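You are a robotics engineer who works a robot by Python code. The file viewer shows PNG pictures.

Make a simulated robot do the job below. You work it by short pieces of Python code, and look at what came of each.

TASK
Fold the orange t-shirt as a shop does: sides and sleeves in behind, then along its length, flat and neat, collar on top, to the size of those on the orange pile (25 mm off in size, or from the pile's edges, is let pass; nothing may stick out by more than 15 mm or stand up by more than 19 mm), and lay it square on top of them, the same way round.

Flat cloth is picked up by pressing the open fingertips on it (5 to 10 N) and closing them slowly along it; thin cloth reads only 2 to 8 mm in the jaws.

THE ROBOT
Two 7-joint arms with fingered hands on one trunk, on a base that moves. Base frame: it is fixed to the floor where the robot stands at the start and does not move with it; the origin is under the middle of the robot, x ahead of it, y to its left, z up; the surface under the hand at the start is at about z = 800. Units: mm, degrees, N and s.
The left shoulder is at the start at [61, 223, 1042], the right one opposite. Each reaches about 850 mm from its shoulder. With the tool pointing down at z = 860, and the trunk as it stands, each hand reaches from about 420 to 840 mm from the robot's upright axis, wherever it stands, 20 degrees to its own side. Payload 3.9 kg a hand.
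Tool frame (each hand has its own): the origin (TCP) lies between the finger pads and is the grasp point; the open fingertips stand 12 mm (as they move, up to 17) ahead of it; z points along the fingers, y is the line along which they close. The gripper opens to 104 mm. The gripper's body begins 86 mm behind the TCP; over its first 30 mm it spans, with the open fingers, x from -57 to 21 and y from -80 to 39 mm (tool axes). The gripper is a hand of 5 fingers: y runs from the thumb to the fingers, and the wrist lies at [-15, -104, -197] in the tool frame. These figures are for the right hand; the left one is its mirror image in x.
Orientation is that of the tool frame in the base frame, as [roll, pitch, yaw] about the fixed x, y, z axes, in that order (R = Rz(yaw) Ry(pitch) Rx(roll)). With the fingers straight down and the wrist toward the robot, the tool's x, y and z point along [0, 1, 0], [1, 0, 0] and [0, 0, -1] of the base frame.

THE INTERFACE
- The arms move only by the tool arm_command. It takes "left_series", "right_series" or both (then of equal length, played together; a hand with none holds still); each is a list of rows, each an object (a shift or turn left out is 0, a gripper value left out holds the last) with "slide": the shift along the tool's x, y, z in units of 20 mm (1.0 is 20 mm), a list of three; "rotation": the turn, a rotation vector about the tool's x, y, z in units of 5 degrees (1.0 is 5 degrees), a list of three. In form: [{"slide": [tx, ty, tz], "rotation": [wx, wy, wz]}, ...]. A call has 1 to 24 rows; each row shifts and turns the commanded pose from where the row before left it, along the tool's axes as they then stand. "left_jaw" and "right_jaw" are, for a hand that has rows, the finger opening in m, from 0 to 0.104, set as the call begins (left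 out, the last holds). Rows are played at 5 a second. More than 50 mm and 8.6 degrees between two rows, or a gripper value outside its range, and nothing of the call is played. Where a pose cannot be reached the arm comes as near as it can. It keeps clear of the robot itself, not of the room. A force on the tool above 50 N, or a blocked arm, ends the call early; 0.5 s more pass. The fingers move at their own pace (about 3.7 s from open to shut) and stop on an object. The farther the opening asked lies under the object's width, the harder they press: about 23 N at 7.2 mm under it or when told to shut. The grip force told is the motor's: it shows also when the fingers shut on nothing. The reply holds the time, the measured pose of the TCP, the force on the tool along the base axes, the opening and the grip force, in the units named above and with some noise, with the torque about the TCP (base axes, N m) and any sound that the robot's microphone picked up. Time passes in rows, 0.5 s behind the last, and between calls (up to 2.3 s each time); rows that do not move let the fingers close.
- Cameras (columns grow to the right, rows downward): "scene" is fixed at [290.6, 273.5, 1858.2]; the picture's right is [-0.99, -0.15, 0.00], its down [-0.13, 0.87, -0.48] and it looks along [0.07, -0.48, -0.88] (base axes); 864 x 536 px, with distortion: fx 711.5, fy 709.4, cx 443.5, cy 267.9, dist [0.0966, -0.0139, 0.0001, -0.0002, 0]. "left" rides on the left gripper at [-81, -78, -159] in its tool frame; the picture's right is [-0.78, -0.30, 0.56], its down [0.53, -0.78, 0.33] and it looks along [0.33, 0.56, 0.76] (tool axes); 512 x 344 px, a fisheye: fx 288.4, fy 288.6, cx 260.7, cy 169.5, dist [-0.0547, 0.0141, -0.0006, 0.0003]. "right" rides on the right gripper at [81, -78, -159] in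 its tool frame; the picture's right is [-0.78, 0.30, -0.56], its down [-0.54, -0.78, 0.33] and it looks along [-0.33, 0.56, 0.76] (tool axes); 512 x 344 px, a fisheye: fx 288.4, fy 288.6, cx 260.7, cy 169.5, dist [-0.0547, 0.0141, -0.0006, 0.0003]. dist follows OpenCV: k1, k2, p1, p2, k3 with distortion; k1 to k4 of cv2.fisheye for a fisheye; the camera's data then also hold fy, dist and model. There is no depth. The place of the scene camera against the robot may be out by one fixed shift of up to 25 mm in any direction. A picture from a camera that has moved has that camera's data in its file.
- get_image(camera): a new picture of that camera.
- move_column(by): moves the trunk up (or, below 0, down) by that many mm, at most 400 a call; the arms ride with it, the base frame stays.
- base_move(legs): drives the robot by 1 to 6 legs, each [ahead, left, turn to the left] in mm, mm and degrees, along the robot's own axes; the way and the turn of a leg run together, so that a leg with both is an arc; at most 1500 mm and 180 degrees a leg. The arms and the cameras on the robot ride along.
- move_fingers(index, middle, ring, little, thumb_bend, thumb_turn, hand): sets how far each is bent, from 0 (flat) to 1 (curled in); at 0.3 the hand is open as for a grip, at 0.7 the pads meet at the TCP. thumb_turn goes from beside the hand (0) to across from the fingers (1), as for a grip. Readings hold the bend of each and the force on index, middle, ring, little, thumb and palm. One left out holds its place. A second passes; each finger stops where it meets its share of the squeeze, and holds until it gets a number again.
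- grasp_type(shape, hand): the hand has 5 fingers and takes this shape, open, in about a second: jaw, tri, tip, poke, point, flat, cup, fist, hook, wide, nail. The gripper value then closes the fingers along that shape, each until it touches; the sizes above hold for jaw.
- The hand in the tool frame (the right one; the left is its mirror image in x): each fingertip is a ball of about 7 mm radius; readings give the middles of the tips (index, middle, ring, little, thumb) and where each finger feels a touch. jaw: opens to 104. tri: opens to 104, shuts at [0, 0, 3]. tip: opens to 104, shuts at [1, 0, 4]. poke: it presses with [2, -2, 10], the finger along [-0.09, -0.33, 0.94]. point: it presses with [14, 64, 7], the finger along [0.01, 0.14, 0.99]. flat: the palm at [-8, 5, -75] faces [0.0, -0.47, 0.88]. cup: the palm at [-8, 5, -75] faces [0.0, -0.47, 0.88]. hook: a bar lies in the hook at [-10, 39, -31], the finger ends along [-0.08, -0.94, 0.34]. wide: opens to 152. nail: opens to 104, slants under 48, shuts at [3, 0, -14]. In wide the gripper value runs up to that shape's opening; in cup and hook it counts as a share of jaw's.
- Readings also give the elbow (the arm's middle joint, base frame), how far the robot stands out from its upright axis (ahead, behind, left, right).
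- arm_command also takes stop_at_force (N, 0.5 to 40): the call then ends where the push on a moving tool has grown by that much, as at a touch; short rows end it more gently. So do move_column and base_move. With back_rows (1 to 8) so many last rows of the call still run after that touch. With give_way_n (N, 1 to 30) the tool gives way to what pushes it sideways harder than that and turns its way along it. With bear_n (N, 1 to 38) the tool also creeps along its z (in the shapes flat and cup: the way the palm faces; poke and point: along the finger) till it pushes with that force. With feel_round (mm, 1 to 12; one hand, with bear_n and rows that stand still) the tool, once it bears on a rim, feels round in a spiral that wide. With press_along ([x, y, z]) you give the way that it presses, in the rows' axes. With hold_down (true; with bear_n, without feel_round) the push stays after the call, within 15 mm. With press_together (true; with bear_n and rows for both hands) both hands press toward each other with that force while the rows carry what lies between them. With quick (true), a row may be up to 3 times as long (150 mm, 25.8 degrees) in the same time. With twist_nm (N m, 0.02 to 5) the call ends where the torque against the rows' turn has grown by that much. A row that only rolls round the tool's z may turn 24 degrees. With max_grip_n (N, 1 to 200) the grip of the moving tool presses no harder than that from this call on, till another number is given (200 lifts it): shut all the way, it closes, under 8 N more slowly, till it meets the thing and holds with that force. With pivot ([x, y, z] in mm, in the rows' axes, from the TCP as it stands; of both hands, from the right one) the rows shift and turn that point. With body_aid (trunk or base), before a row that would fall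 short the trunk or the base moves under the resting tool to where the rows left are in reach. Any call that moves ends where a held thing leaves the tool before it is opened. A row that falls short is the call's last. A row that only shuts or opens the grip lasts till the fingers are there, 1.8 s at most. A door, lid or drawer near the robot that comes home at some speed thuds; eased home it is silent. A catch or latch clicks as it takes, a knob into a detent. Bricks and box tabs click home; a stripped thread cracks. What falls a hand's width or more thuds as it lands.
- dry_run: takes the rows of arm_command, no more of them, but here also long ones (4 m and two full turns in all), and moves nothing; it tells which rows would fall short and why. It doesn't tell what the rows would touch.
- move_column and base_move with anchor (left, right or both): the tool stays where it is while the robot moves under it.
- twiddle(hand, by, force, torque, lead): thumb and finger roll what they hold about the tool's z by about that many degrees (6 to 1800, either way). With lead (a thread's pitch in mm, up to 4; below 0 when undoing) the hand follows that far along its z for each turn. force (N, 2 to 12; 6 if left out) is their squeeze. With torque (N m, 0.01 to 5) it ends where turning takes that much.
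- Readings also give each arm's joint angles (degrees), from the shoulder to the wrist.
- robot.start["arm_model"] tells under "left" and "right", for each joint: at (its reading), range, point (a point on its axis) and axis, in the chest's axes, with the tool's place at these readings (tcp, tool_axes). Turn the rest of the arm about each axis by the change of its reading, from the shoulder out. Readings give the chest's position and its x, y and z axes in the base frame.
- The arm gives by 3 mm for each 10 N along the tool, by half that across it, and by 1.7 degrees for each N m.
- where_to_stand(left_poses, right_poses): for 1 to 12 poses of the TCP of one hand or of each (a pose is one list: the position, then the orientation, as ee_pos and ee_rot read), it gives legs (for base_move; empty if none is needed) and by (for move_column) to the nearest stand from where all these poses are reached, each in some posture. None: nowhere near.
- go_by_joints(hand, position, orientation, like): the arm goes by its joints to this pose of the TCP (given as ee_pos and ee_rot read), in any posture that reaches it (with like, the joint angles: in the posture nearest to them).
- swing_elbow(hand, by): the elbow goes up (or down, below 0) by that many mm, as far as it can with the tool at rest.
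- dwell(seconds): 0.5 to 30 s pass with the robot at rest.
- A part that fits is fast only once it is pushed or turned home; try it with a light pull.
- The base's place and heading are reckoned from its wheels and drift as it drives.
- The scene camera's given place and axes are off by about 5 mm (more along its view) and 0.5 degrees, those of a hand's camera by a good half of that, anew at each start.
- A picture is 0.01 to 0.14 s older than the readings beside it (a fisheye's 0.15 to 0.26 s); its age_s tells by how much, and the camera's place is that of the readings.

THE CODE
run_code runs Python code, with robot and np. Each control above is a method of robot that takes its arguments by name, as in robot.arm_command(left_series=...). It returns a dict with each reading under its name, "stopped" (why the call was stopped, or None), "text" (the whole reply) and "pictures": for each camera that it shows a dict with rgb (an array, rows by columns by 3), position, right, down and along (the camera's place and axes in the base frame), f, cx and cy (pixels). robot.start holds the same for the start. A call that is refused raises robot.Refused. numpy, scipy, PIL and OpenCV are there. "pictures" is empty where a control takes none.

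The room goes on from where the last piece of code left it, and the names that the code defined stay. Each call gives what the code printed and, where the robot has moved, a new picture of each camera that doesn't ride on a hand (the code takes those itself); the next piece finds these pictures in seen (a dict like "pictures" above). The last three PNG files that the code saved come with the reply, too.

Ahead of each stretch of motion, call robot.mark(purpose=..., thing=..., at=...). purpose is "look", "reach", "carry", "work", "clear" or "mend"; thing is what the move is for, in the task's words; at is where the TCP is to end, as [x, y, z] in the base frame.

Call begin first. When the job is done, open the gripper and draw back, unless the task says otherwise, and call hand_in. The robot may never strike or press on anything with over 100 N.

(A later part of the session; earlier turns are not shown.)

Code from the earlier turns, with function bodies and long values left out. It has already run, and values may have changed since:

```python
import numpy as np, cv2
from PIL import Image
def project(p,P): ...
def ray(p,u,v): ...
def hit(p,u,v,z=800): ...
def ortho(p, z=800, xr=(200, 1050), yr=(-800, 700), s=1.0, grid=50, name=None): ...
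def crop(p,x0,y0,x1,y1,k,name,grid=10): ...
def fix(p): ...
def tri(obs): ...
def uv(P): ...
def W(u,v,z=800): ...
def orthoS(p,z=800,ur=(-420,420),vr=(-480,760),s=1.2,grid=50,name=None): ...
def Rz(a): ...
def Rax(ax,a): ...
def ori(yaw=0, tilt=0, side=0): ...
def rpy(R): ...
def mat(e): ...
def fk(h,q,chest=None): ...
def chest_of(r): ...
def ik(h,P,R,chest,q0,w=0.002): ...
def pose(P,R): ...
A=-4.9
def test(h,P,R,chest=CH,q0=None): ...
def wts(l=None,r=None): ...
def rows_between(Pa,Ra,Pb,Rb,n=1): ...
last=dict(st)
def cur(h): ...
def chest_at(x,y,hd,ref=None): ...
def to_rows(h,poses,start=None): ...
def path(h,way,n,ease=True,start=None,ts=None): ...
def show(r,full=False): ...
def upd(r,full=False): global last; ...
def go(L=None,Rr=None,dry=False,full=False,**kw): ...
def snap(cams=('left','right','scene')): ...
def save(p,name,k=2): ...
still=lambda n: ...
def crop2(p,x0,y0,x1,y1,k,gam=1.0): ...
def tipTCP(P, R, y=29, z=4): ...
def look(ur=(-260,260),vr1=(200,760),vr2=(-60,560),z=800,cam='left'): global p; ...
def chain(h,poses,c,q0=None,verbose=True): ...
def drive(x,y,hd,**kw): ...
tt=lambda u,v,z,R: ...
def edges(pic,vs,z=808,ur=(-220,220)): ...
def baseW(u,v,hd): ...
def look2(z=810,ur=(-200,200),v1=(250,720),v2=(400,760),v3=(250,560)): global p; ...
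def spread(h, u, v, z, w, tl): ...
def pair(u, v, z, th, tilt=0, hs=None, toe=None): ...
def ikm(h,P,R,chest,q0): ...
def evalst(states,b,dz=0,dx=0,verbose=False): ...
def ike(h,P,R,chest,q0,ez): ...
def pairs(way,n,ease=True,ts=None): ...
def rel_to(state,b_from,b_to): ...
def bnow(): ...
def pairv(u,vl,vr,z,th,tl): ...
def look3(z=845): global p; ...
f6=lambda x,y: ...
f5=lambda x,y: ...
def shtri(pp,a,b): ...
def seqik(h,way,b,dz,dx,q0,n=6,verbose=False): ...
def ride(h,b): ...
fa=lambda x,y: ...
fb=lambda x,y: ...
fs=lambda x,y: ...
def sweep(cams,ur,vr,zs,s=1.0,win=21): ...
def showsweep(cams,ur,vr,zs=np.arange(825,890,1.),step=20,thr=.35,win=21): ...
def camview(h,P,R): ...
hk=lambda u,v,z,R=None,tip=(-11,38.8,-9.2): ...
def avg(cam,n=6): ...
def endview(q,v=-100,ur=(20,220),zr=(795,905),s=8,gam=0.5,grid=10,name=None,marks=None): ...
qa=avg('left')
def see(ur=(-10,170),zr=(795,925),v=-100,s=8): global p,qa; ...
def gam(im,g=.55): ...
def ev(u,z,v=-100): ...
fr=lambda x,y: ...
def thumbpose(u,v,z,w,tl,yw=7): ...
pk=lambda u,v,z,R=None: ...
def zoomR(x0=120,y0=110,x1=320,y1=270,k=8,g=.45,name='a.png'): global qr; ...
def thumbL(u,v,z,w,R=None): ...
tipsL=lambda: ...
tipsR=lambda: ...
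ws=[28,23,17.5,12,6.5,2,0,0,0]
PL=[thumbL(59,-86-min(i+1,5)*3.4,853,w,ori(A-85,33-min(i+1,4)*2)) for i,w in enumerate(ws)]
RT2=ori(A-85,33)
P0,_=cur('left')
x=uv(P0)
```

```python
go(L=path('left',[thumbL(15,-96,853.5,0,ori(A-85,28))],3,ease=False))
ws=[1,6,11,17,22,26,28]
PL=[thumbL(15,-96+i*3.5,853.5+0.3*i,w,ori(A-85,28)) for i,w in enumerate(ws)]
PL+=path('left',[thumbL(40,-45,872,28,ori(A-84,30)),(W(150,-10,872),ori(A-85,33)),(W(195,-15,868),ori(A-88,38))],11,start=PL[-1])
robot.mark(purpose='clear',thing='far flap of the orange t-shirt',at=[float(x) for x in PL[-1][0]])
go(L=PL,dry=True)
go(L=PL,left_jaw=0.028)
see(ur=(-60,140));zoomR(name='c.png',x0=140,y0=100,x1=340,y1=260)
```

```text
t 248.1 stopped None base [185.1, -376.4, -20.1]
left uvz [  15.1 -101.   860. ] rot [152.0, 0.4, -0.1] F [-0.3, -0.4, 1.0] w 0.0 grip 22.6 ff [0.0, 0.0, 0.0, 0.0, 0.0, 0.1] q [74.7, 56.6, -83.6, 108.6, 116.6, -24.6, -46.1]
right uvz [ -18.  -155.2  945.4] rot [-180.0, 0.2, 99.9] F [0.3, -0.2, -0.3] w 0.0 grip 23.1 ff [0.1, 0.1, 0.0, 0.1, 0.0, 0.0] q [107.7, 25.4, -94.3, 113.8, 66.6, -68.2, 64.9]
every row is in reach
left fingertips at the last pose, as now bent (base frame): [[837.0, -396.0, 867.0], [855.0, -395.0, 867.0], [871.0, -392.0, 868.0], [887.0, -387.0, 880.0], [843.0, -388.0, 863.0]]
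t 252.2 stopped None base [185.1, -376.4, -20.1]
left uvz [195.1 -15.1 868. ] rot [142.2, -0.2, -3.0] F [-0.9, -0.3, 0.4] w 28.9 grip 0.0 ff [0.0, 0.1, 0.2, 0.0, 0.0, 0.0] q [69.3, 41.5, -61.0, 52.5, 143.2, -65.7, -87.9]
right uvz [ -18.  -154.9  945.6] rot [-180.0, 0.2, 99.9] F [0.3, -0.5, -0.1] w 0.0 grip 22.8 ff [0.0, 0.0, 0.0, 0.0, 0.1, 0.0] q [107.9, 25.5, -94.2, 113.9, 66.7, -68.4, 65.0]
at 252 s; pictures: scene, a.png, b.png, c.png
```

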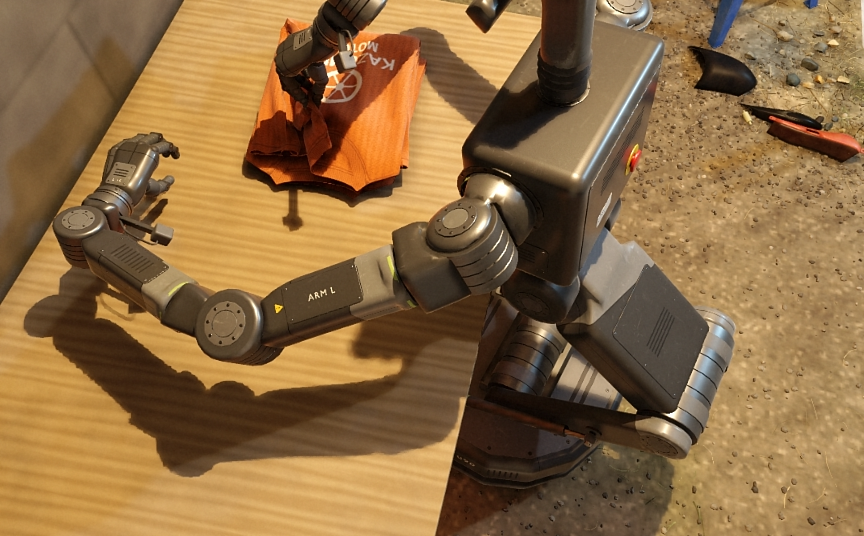

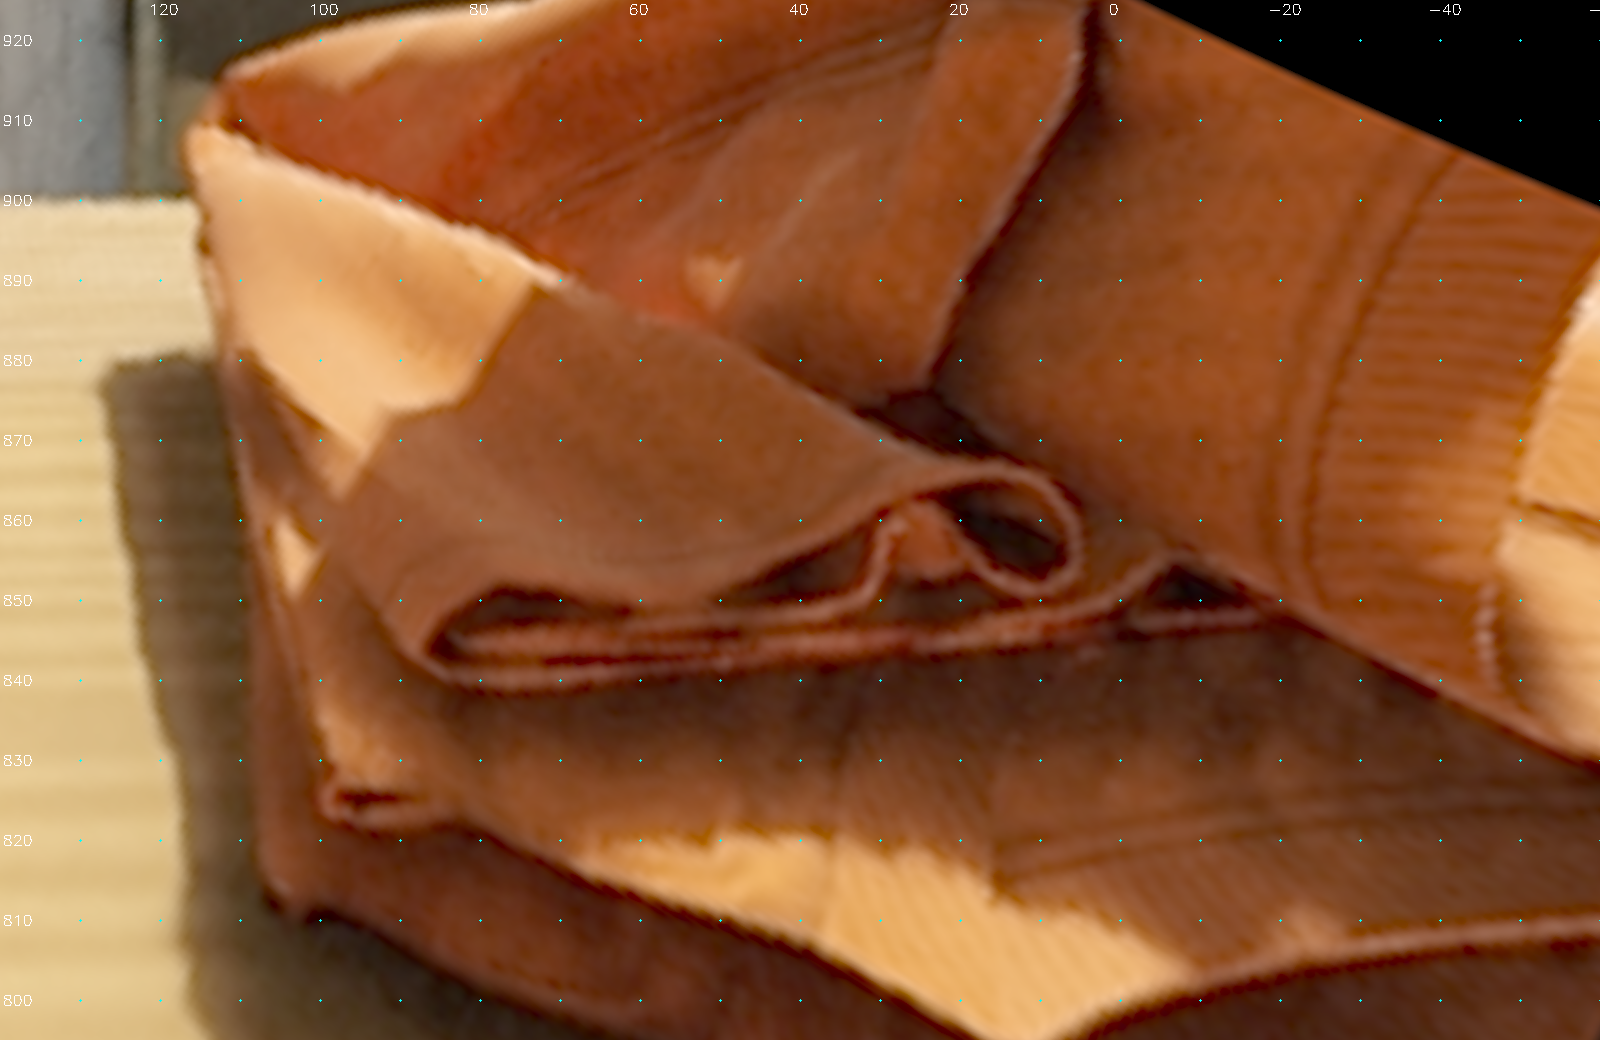

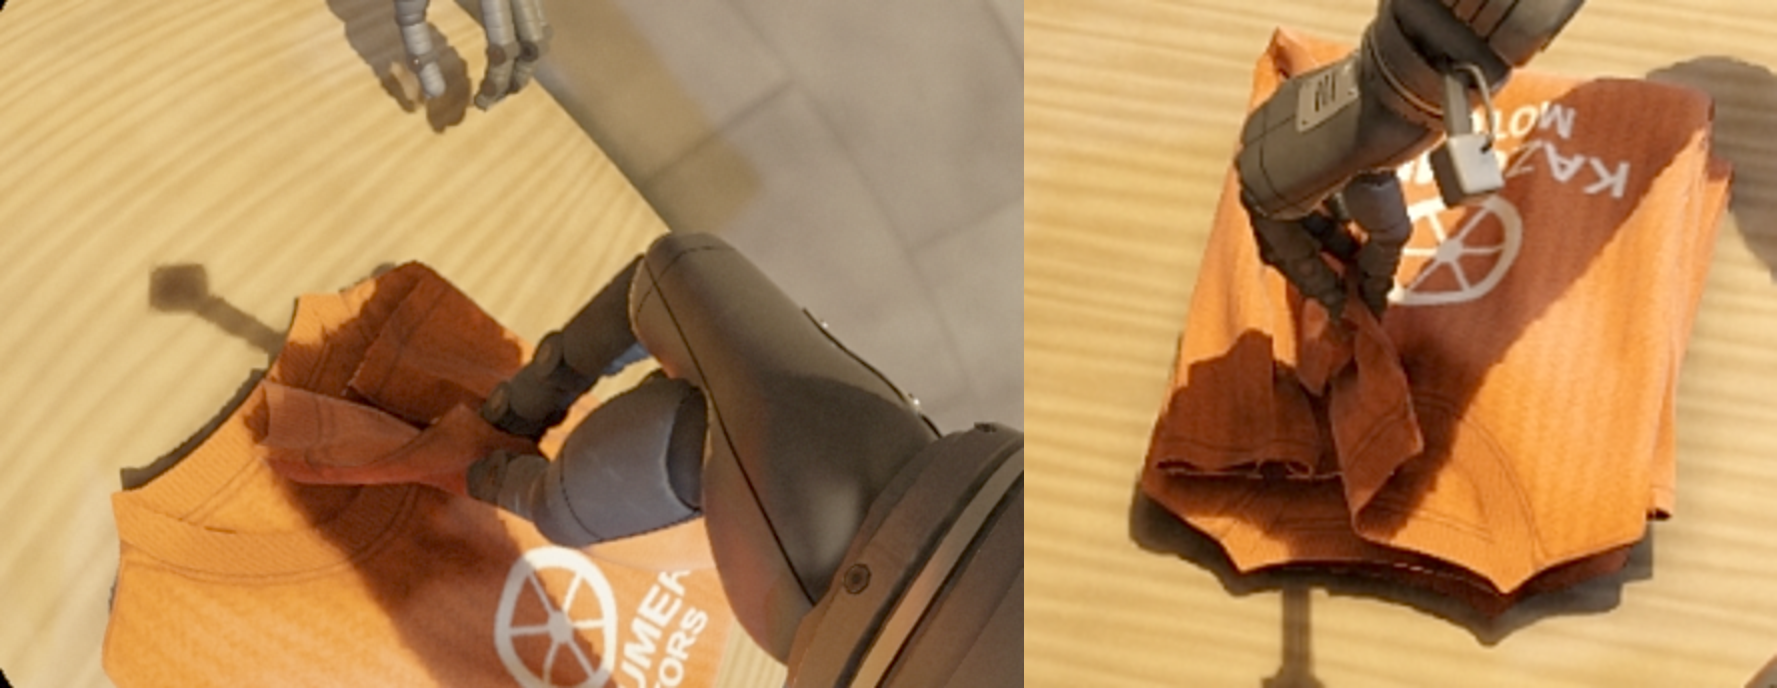

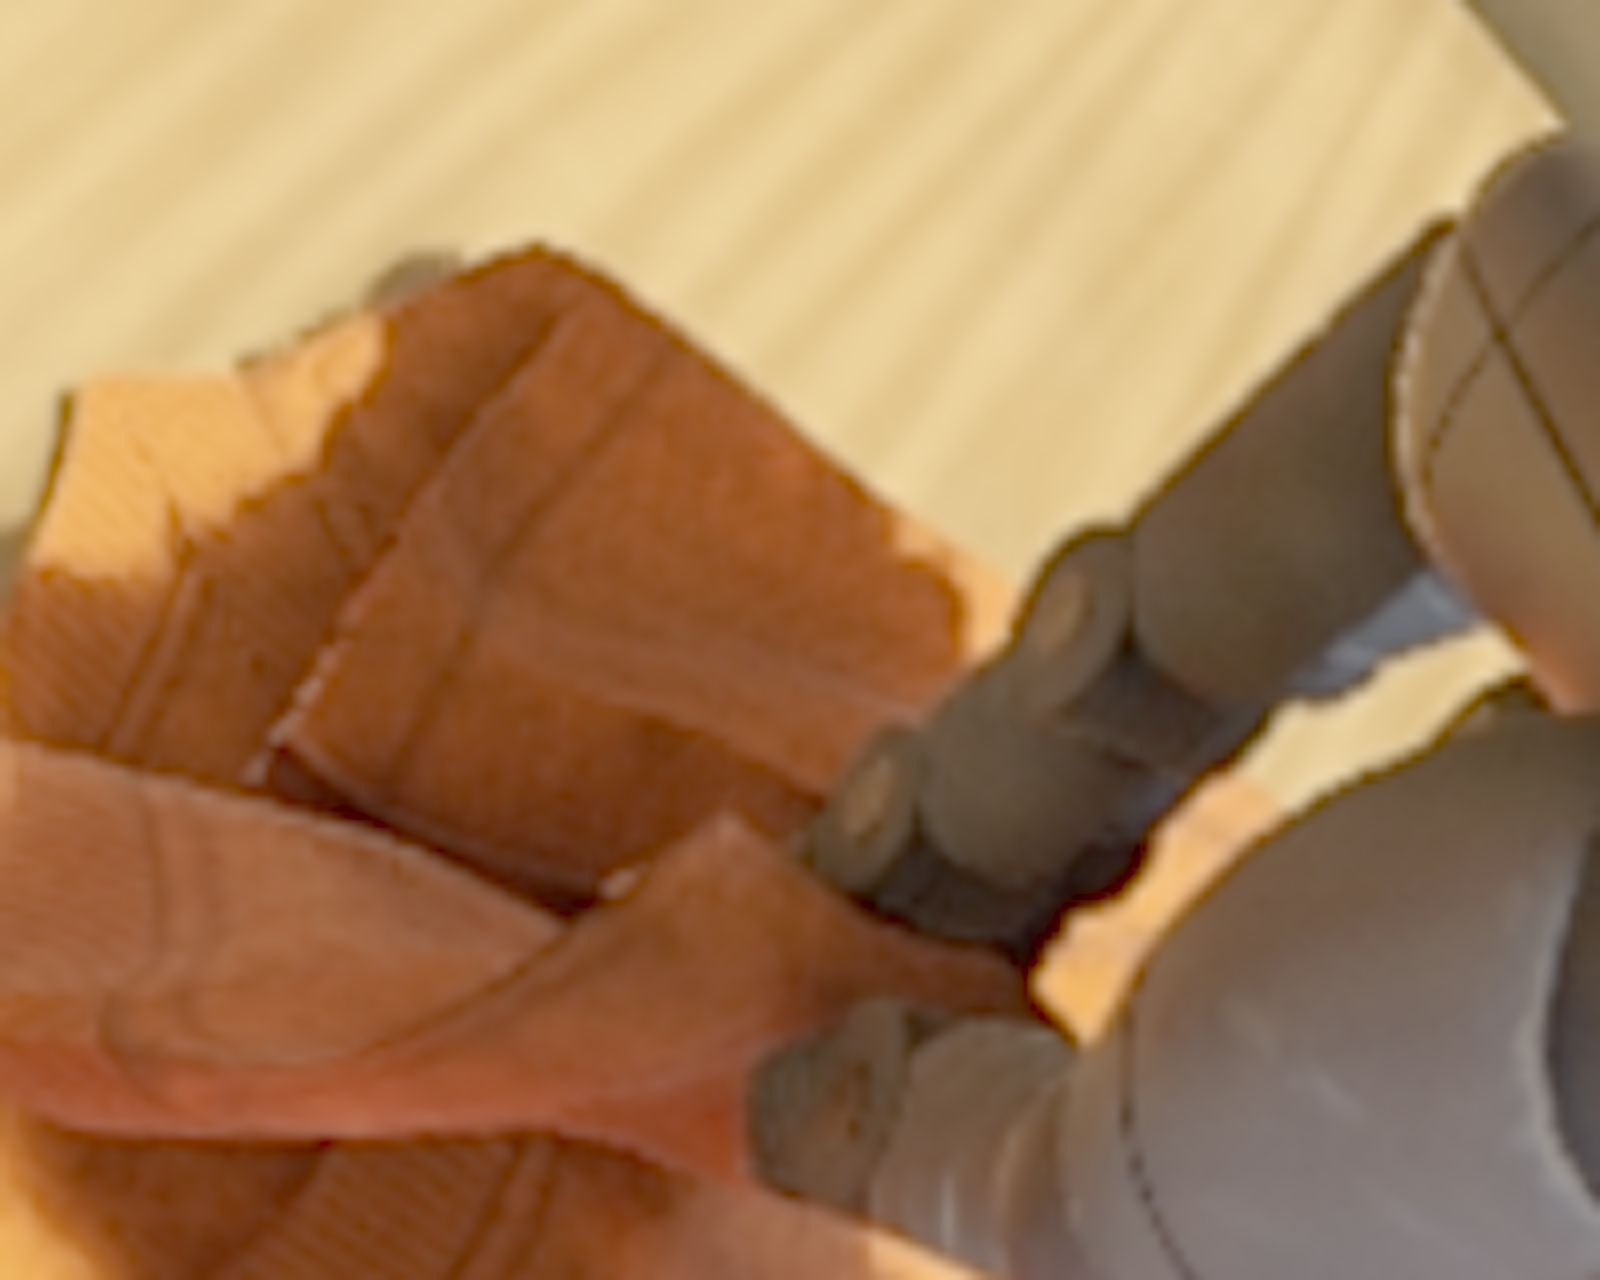

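```python
robot.mark(purpose='mend',thing='far shoulder of the orange t-shirt, lay it back',at=[float(x) for x in W(78,-117,868)])
PR=path('right',[(W(18,-138,932),ori(A+11,-4)),(W(48,-124,908),ori(A+8,-10)),(W(68,-118,884),ori(A+6,-18))],10)
go(Rr=PR+[(W(80,-116,868),ori(A+5,-30))],dry=True)
go(Rr=PR)
see(ur=(-60,140))
```

```text
every row is in reach
right fingertips at the last pose, as now bent (base frame): [[720.0, -474.0, 864.0], [721.0, -487.0, 861.0], [721.0, -509.0, 868.0], [728.0, -524.0, 878.0], [707.0, -480.0, 871.0]]
t 254.7 stopped None base [185.1, -376.4, -20.1]
left uvz [195.2 -15.1 868. ] rot [142.1, -0.1, -2.9] F [-0.5, 0.0, 0.5] w 28.9 grip 0.0 ff [0.0, 0.0, 0.1, 0.0, 0.0, 0.0] q [69.3, 41.6, -61.0, 52.7, 143.2, -65.6, -87.7]
right uvz [  67.7 -117.9  884.3] rot [-162.0, -0.2, 91.2] F [0.6, -0.3, 0.2] w 0.0 grip 23.2 ff [0.0, 0.0, 0.0, 0.0, 0.1, 0.1] q [100.3, 3.9, -94.7, 73.0, 80.9, -74.0, 49.7]
at 255 s; pictures: scene, a.png, b.png
```

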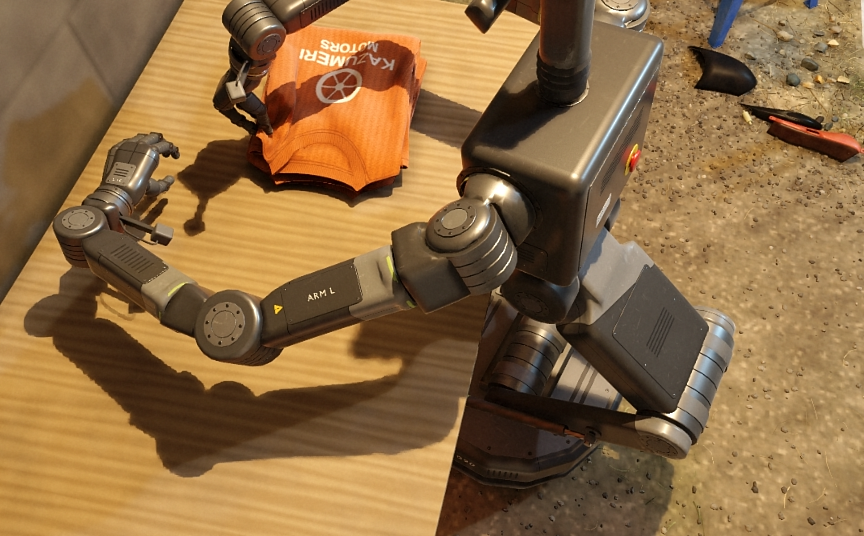

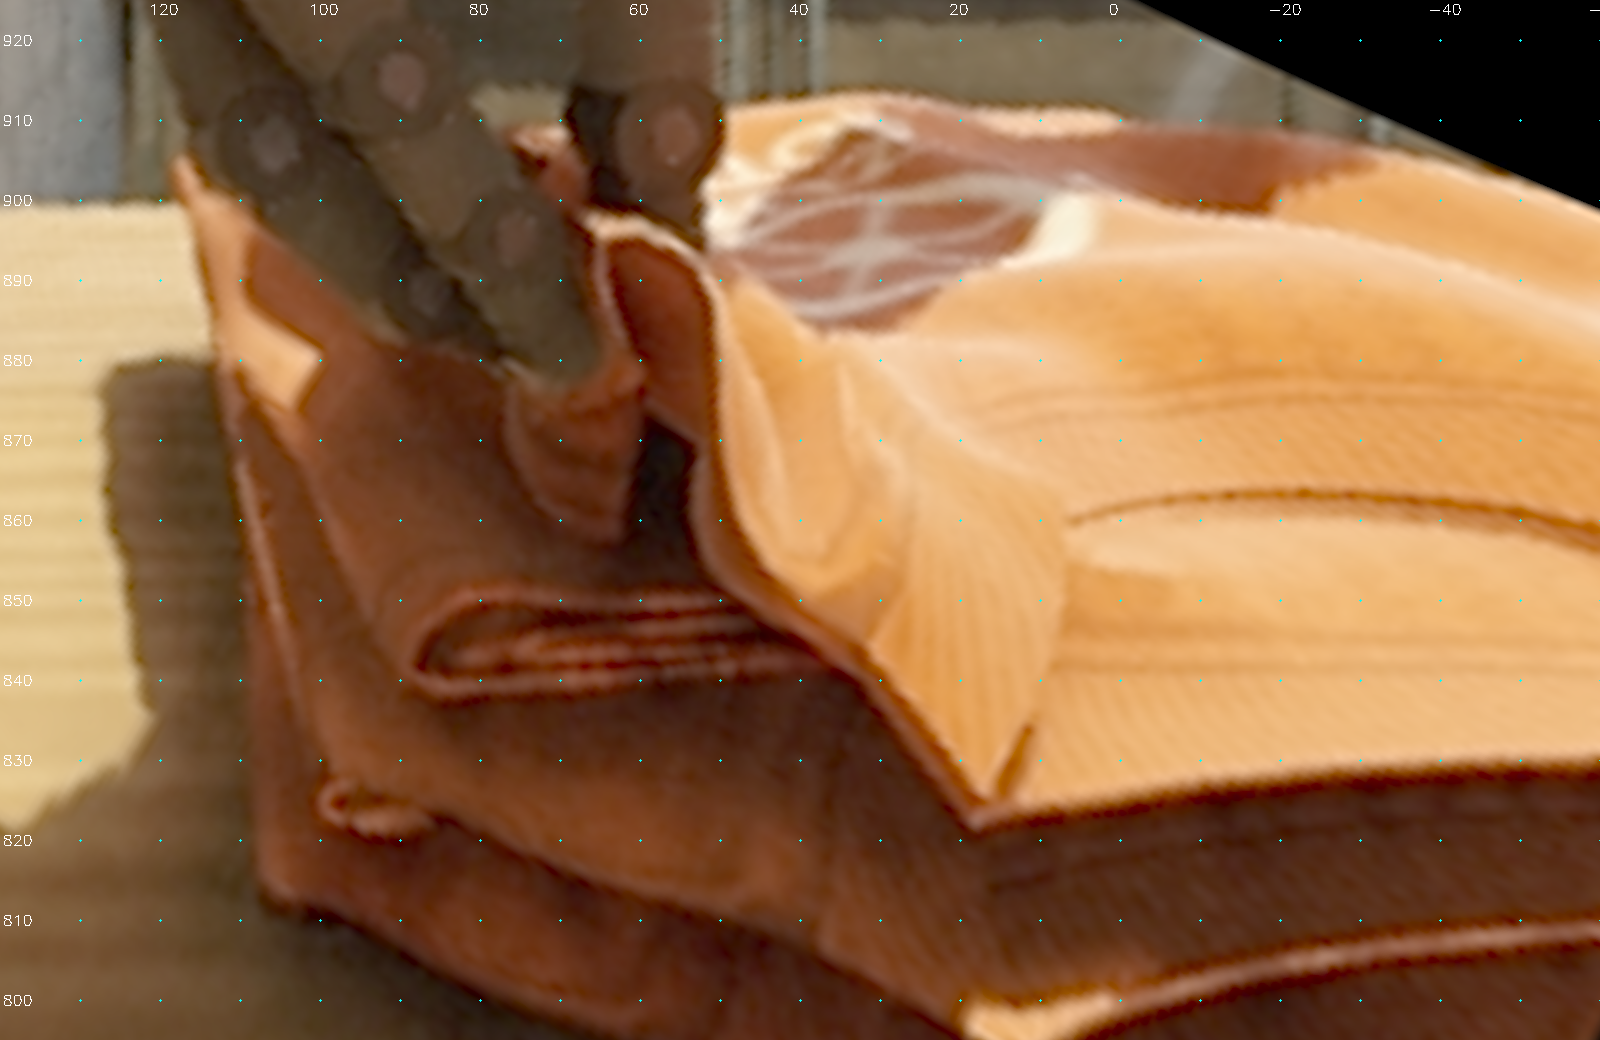

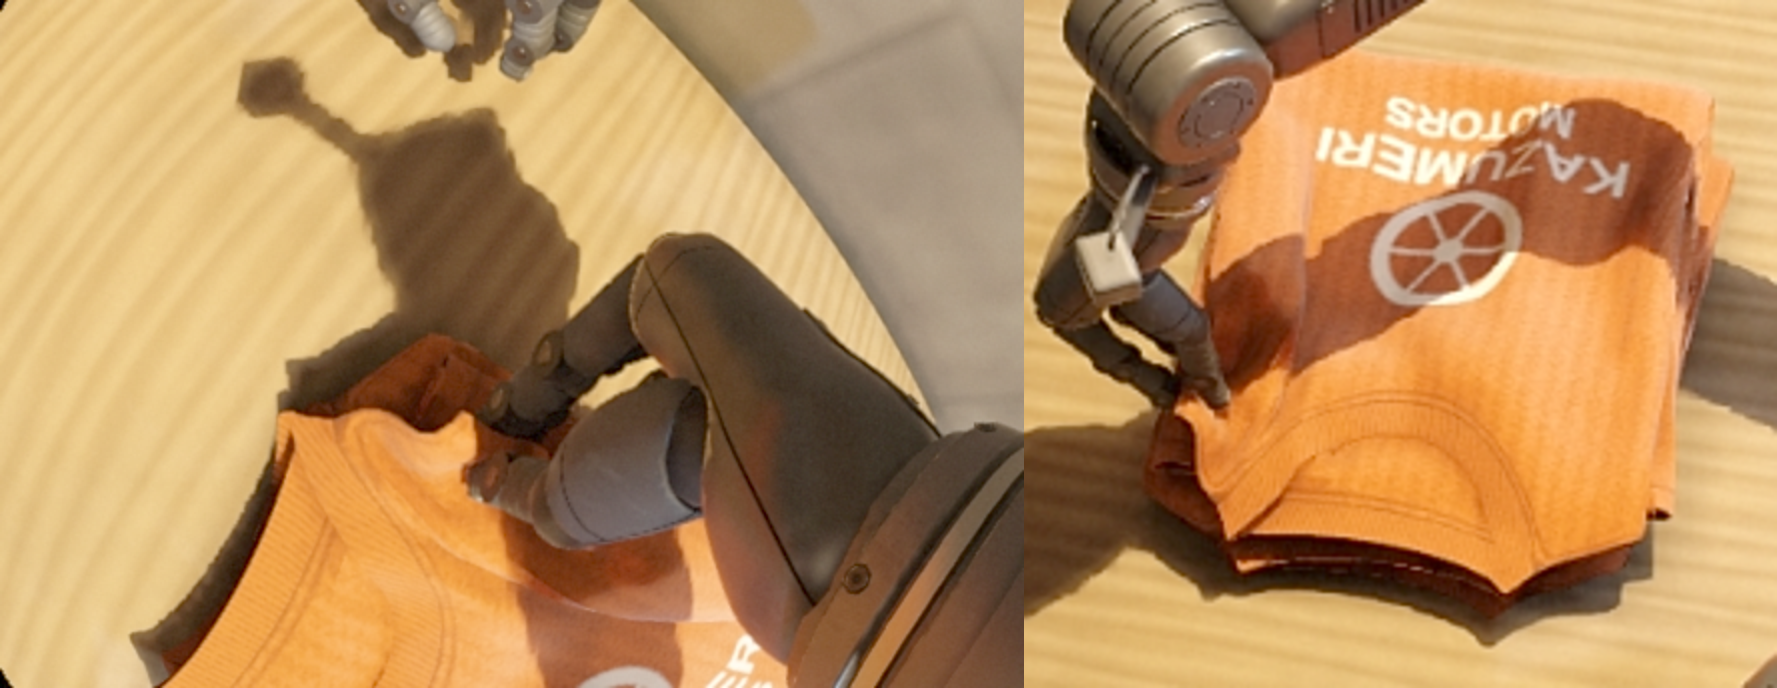

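```python
PR=path('right',[(W(80,-117,874),ori(A+5,-28)),(W(87,-116,866),ori(A+5,-38))],6)
go(Rr=PR,dry=True)
go(Rr=PR)
print(tipsR())
see(ur=(-60,140))
```

```text
every row is in reach
right fingertips at the last pose, as now bent (base frame): [[727.0, -474.0, 862.0], [727.0, -487.0, 859.0], [728.0, -509.0, 866.0], [736.0, -524.0, 875.0], [715.0, -481.0, 871.0]]
t 257.0 stopped None base [185.1, -376.4, -20.1]
left uvz [195.2 -15.2 868.1] rot [142.1, -0.1, -2.9] F [-0.7, 0.0, 0.4] w 28.9 grip 0.0 ff [0.1, 0.0, 0.0, 0.1, 0.0, 0.0] q [69.3, 41.6, -61.0, 52.8, 143.2, -65.5, -87.7]
right uvz [  87.3 -115.6  866.1] rot [-142.1, 0.0, 90.1] F [0.4, -0.5, 0.2] w 0.0 grip 23.1 ff [0.1, 0.1, 0.0, 0.0, 0.0, 0.0] q [95.6, -18.8, -92.1, 22.1, 91.9, -89.4, 20.5]
[array([  86. , -108.7,  861.8]), array([  87.8, -121.2,  859.3]), array([  90. , -143.1,  866.2]), array([  98.9, -158.2,  874.8]), array([  74.9, -116.5,  871.2])]
at 257 s; pictures: scene, a.png, b.png
```

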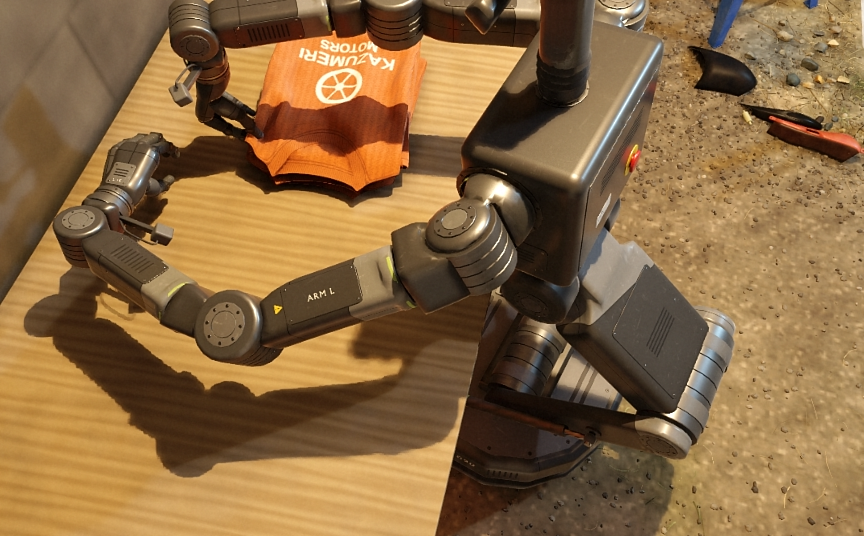

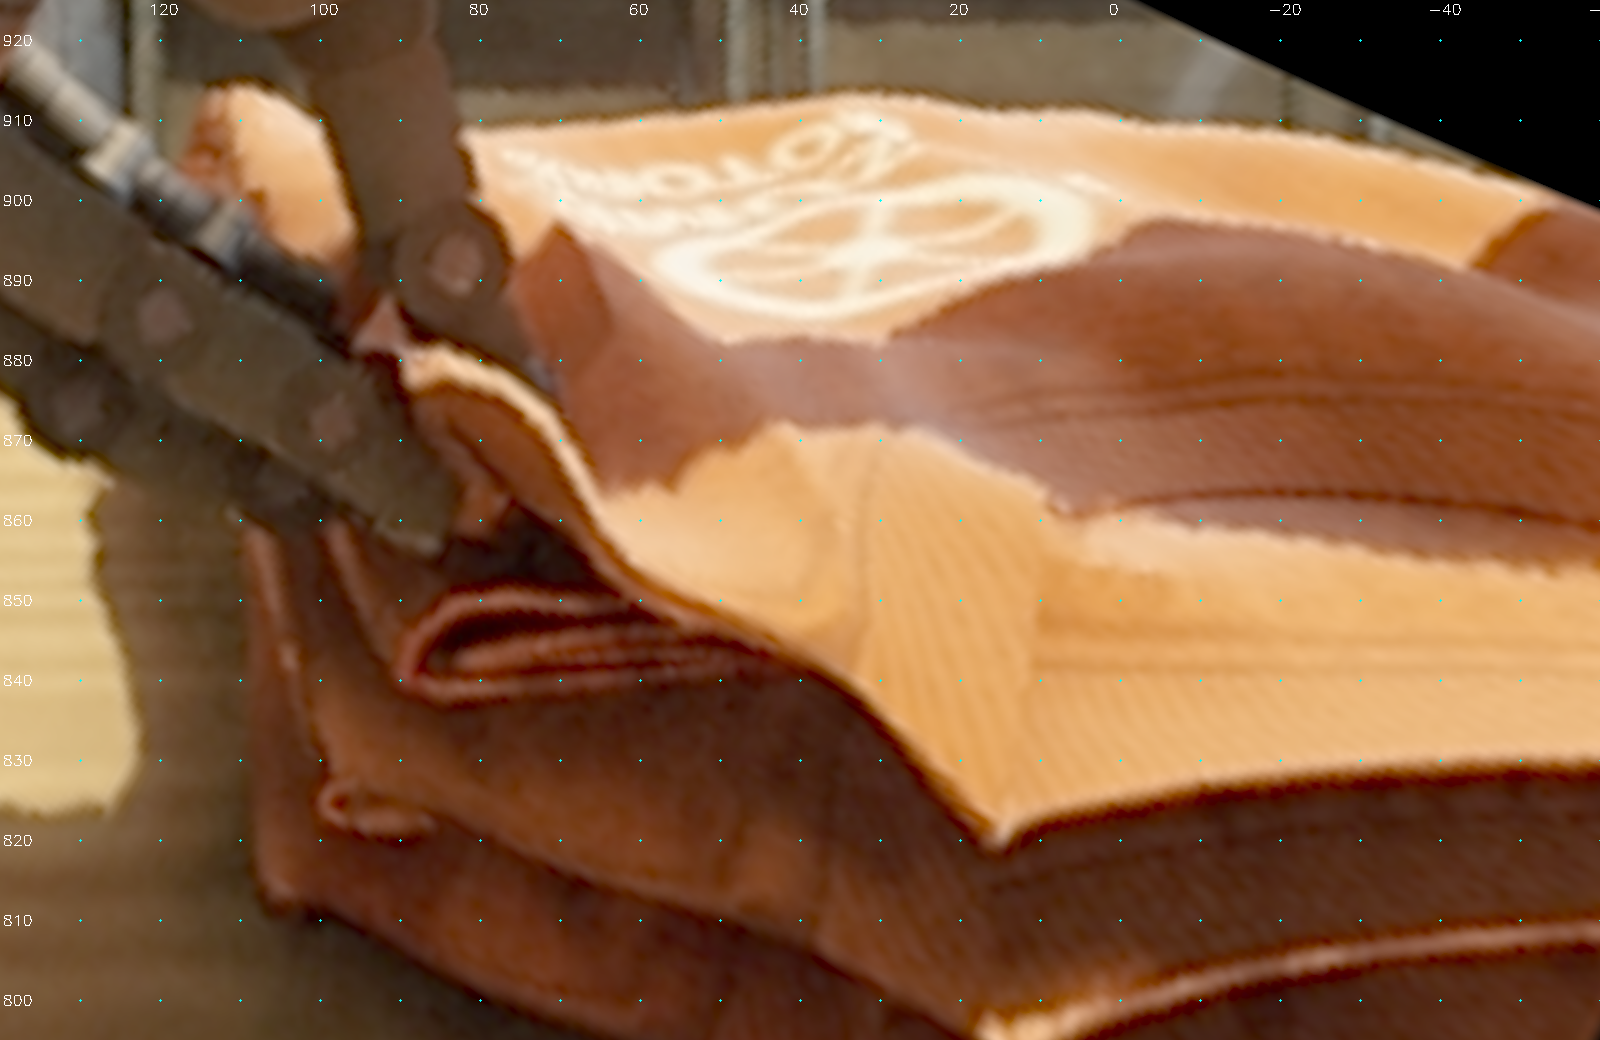

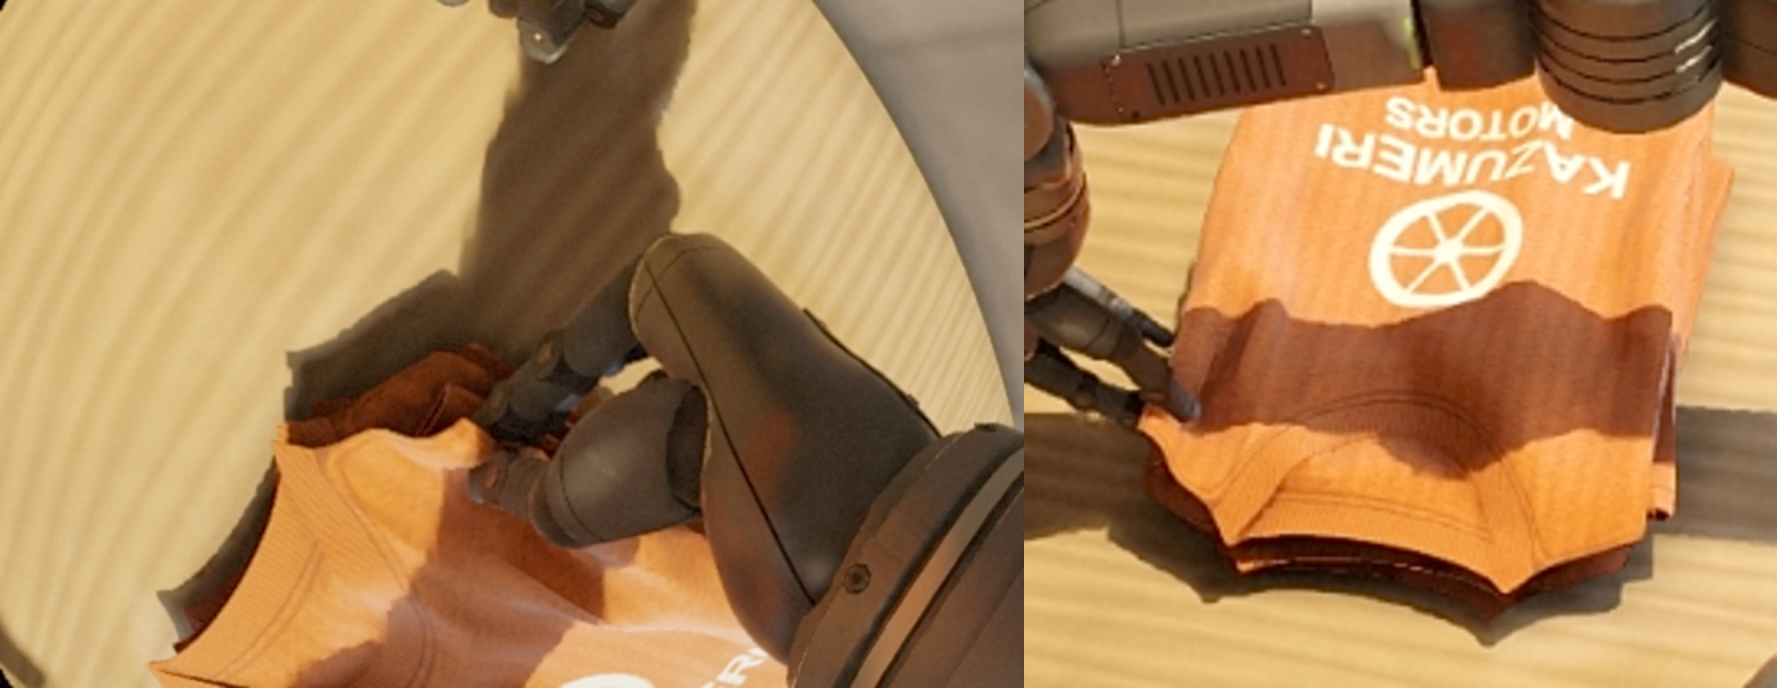

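```python
ws=[1,6,11,16,21,24,24];tls=[-36,-32,-27,-23,-20,-18,-18]
PR=[thumbpose(79,-116.5,869.5,w,tl,yw=5) for w,tl in zip(ws,tls)]
print([uv(x[0]) for x in PR])
go(Rr=PR,dry=True)
go(Rr=PR,right_jaw=0.024)
print(tipsR())
see(ur=(-60,140))
```

```text
[array([  87.2, -115.8,  867.2]), array([  89.5, -115.6,  866.5]), array([  91.9, -115.4,  866.3]), array([  94.4, -115.2,  866.2]), array([  96.9, -114.9,  866.2]), array([  98.4, -114.8,  866.3]), array([  98.4, -114.8,  866.3])]
every row is in reach
right fingertips at the last pose, as now bent (base frame): [[740.0, -474.0, 862.0], [741.0, -487.0, 860.0], [739.0, -509.0, 866.0], [744.0, -524.0, 877.0], [725.0, -482.0, 866.0]]
t 259.1 stopped None base [185.1, -376.4, -20.1]
left uvz [195.1 -15.1 868.1] rot [142.1, -0.1, -3.0] F [-0.5, -0.3, 0.6] w 28.9 grip 0.1 ff [0.0, 0.0, 0.0, 0.1, 0.0, 0.1] q [69.2, 41.4, -61.0, 52.5, 143.3, -65.7, -87.9]
right uvz [  98.  -115.9  865.9] rot [-161.9, 0.2, 90.2] F [0.2, -0.2, -0.1] w 25.1 grip 0.0 ff [0.0, 0.0, 0.0, 0.1, 0.1, 0.0] q [97.4, -0.9, -94.5, 62.0, 79.8, -72.8, 44.6]
[array([ 113.8, -108.9,  855.8]), array([ 115.5, -126.1,  855.7]), array([ 119.3, -141.6,  859.3]), array([ 125.2, -157.1,  870.5]), array([  77.6, -118.3,  869.2])]
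at 259 s; pictures: scene, a.png, b.png
```

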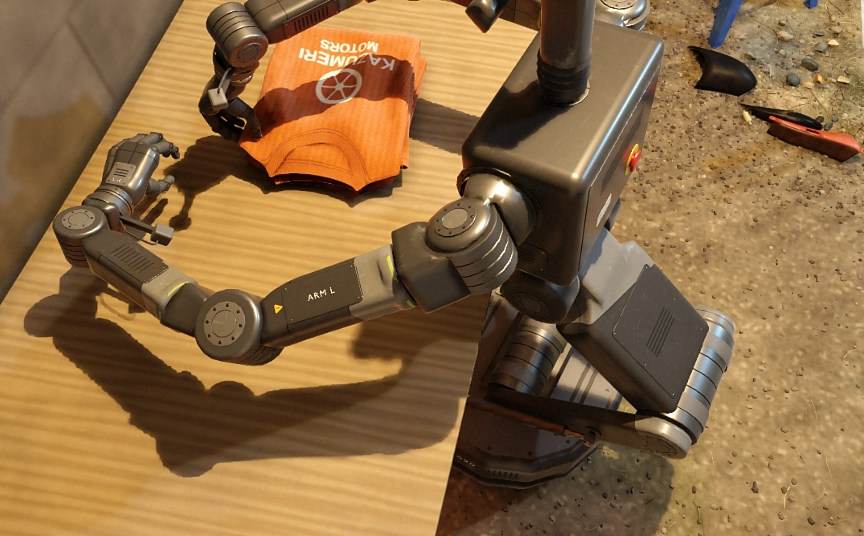

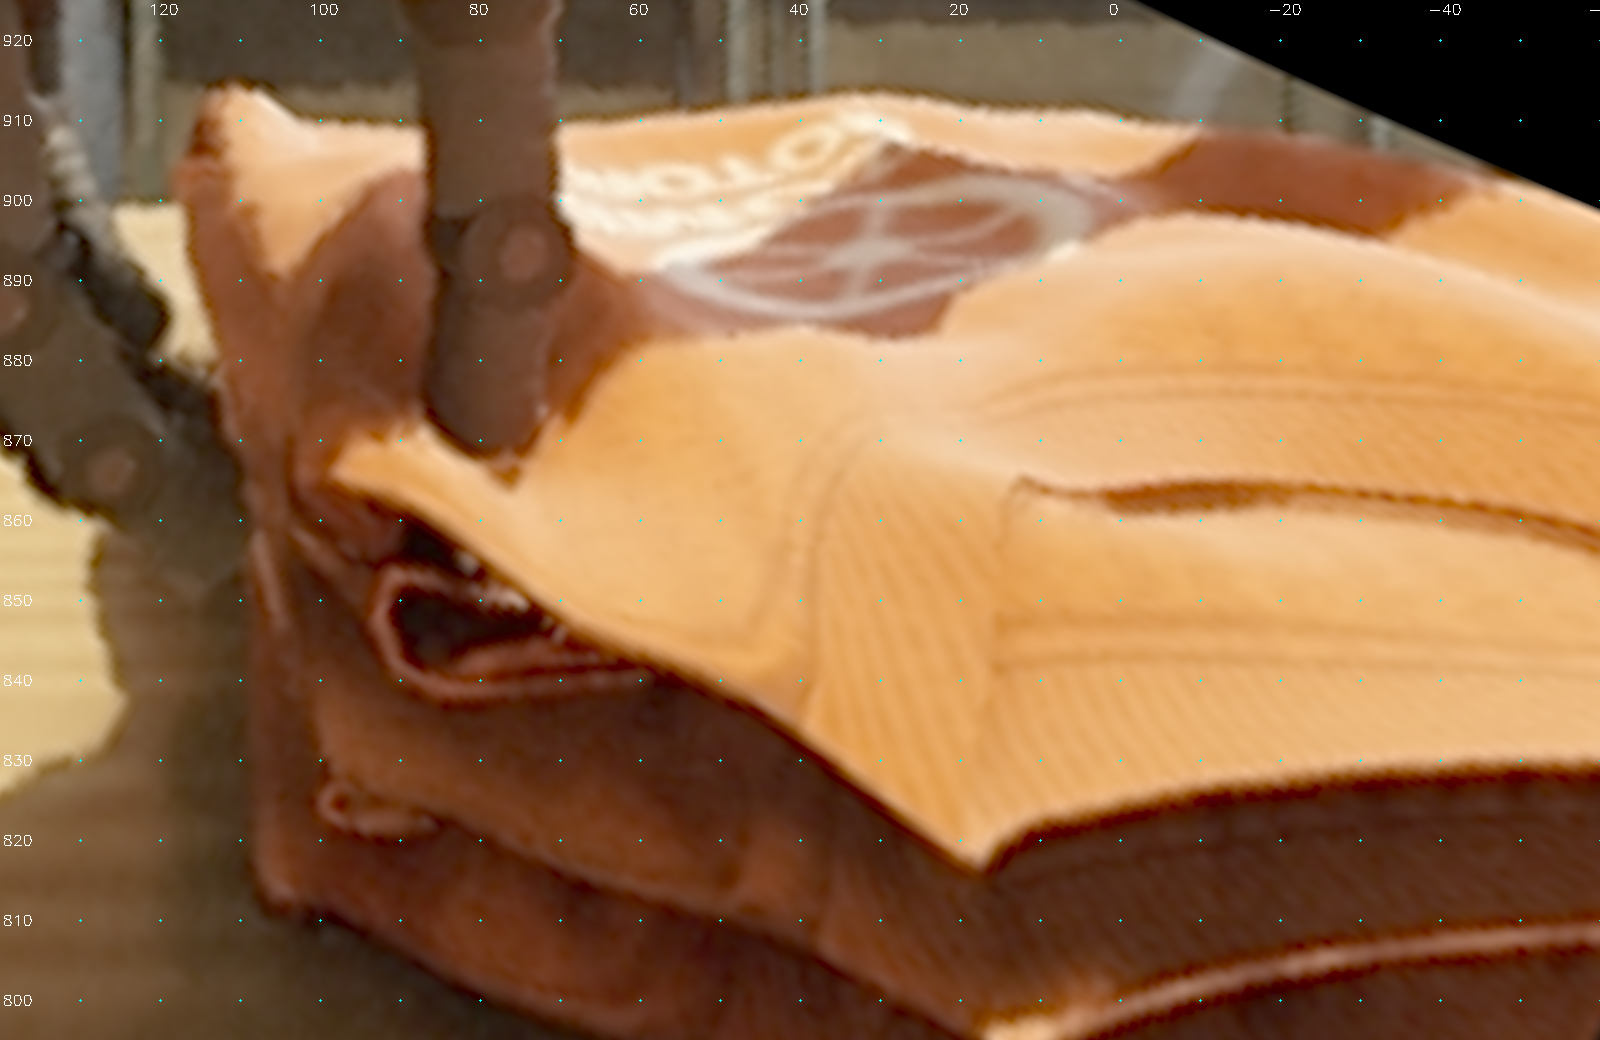

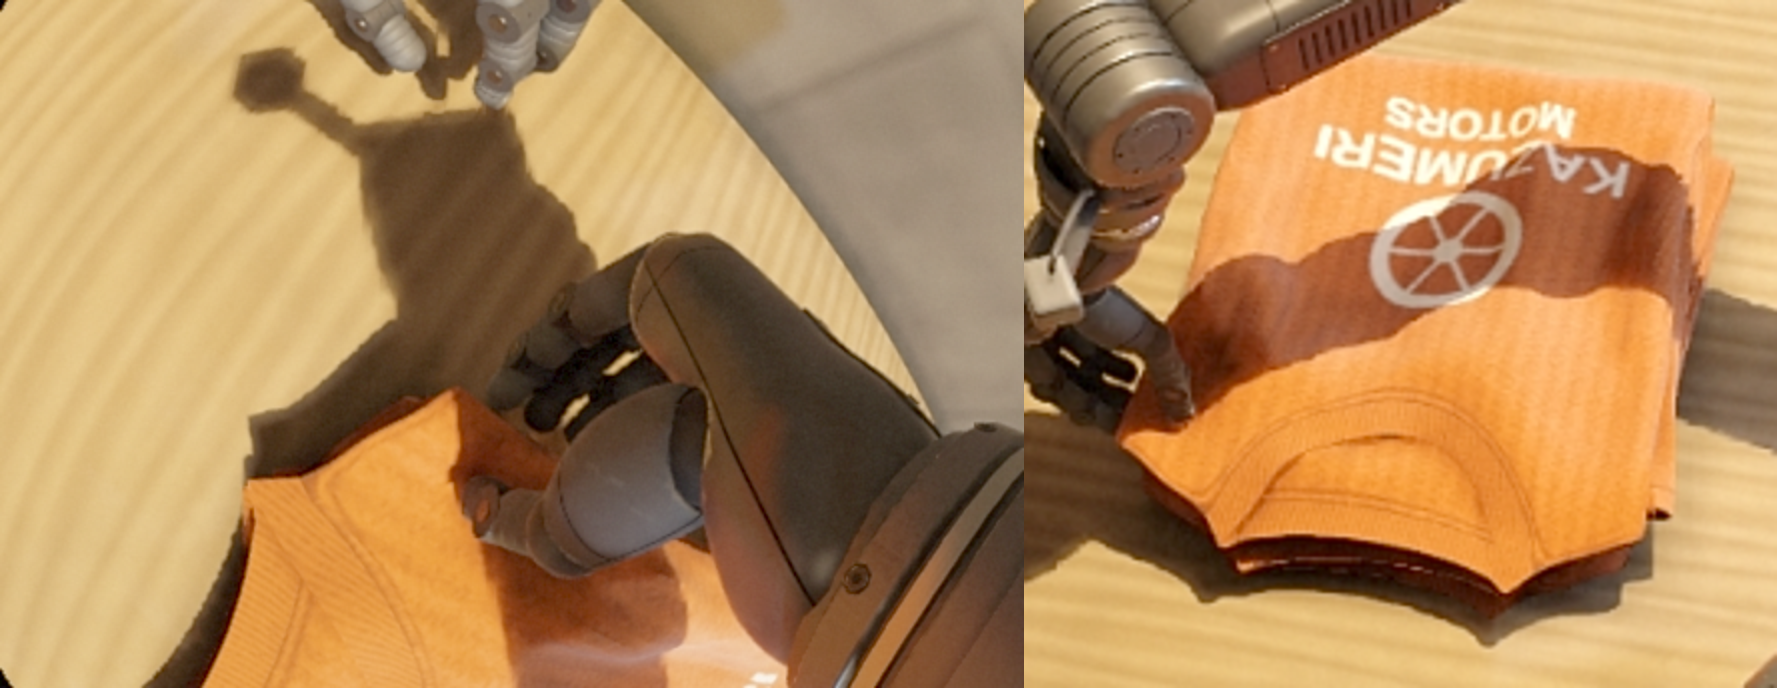

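```python
PR=path('right',[thumbpose(79,-118,890,24,-15,yw=5),(W(88,-175,925),ori(A+4,-10))],6)
go(Rr=PR)
see(ur=(-60,140));print(uv(qa['position']))
qr=avg('right',6);qr['rgb']=qr['rgb'].astype(np.uint8);qs=avg('scene',6);qs['rgb']=qs['rgb'].astype(np.uint8)
Image.fromarray(np.hstack([crop2(qr,0,100,420,344,3,0.7),cv2.resize(crop2(qs,215,10,440,210,3,0.7),(660,732))[:732]])[:, :1900]).save('b.png')
Image.fromarray(gam(orthoS(qs,z=860,ur=(-220,170),vr=(-460,-10),s=3,grid=20),.7)).save('c.png')
```

```text
t 260.7 stopped None base [185.1, -376.4, -20.1]
left uvz [194.9 -15.4 868.2] rot [142.1, -0.1, -3.0] F [-0.5, -0.4, 0.3] w 28.9 grip 0.1 ff [0.1, 0.0, 0.0, 0.0, 0.1, 0.0] q [69.2, 41.4, -60.9, 52.4, 143.3, -65.8, -88.0]
right uvz [  88.3 -174.8  925.5] rot [-170.1, -0.3, 89.0] F [0.2, 0.4, -0.2] w 25.1 grip 0.1 ff [0.0, 0.0, 0.0, 0.1, 0.0, 0.1] q [102.1, 13.1, -91.4, 79.7, 75.3, -72.6, 50.2]
[108.9 141.4 947. ]
at 261 s; pictures: scene, a.png, b.png, c.png
```

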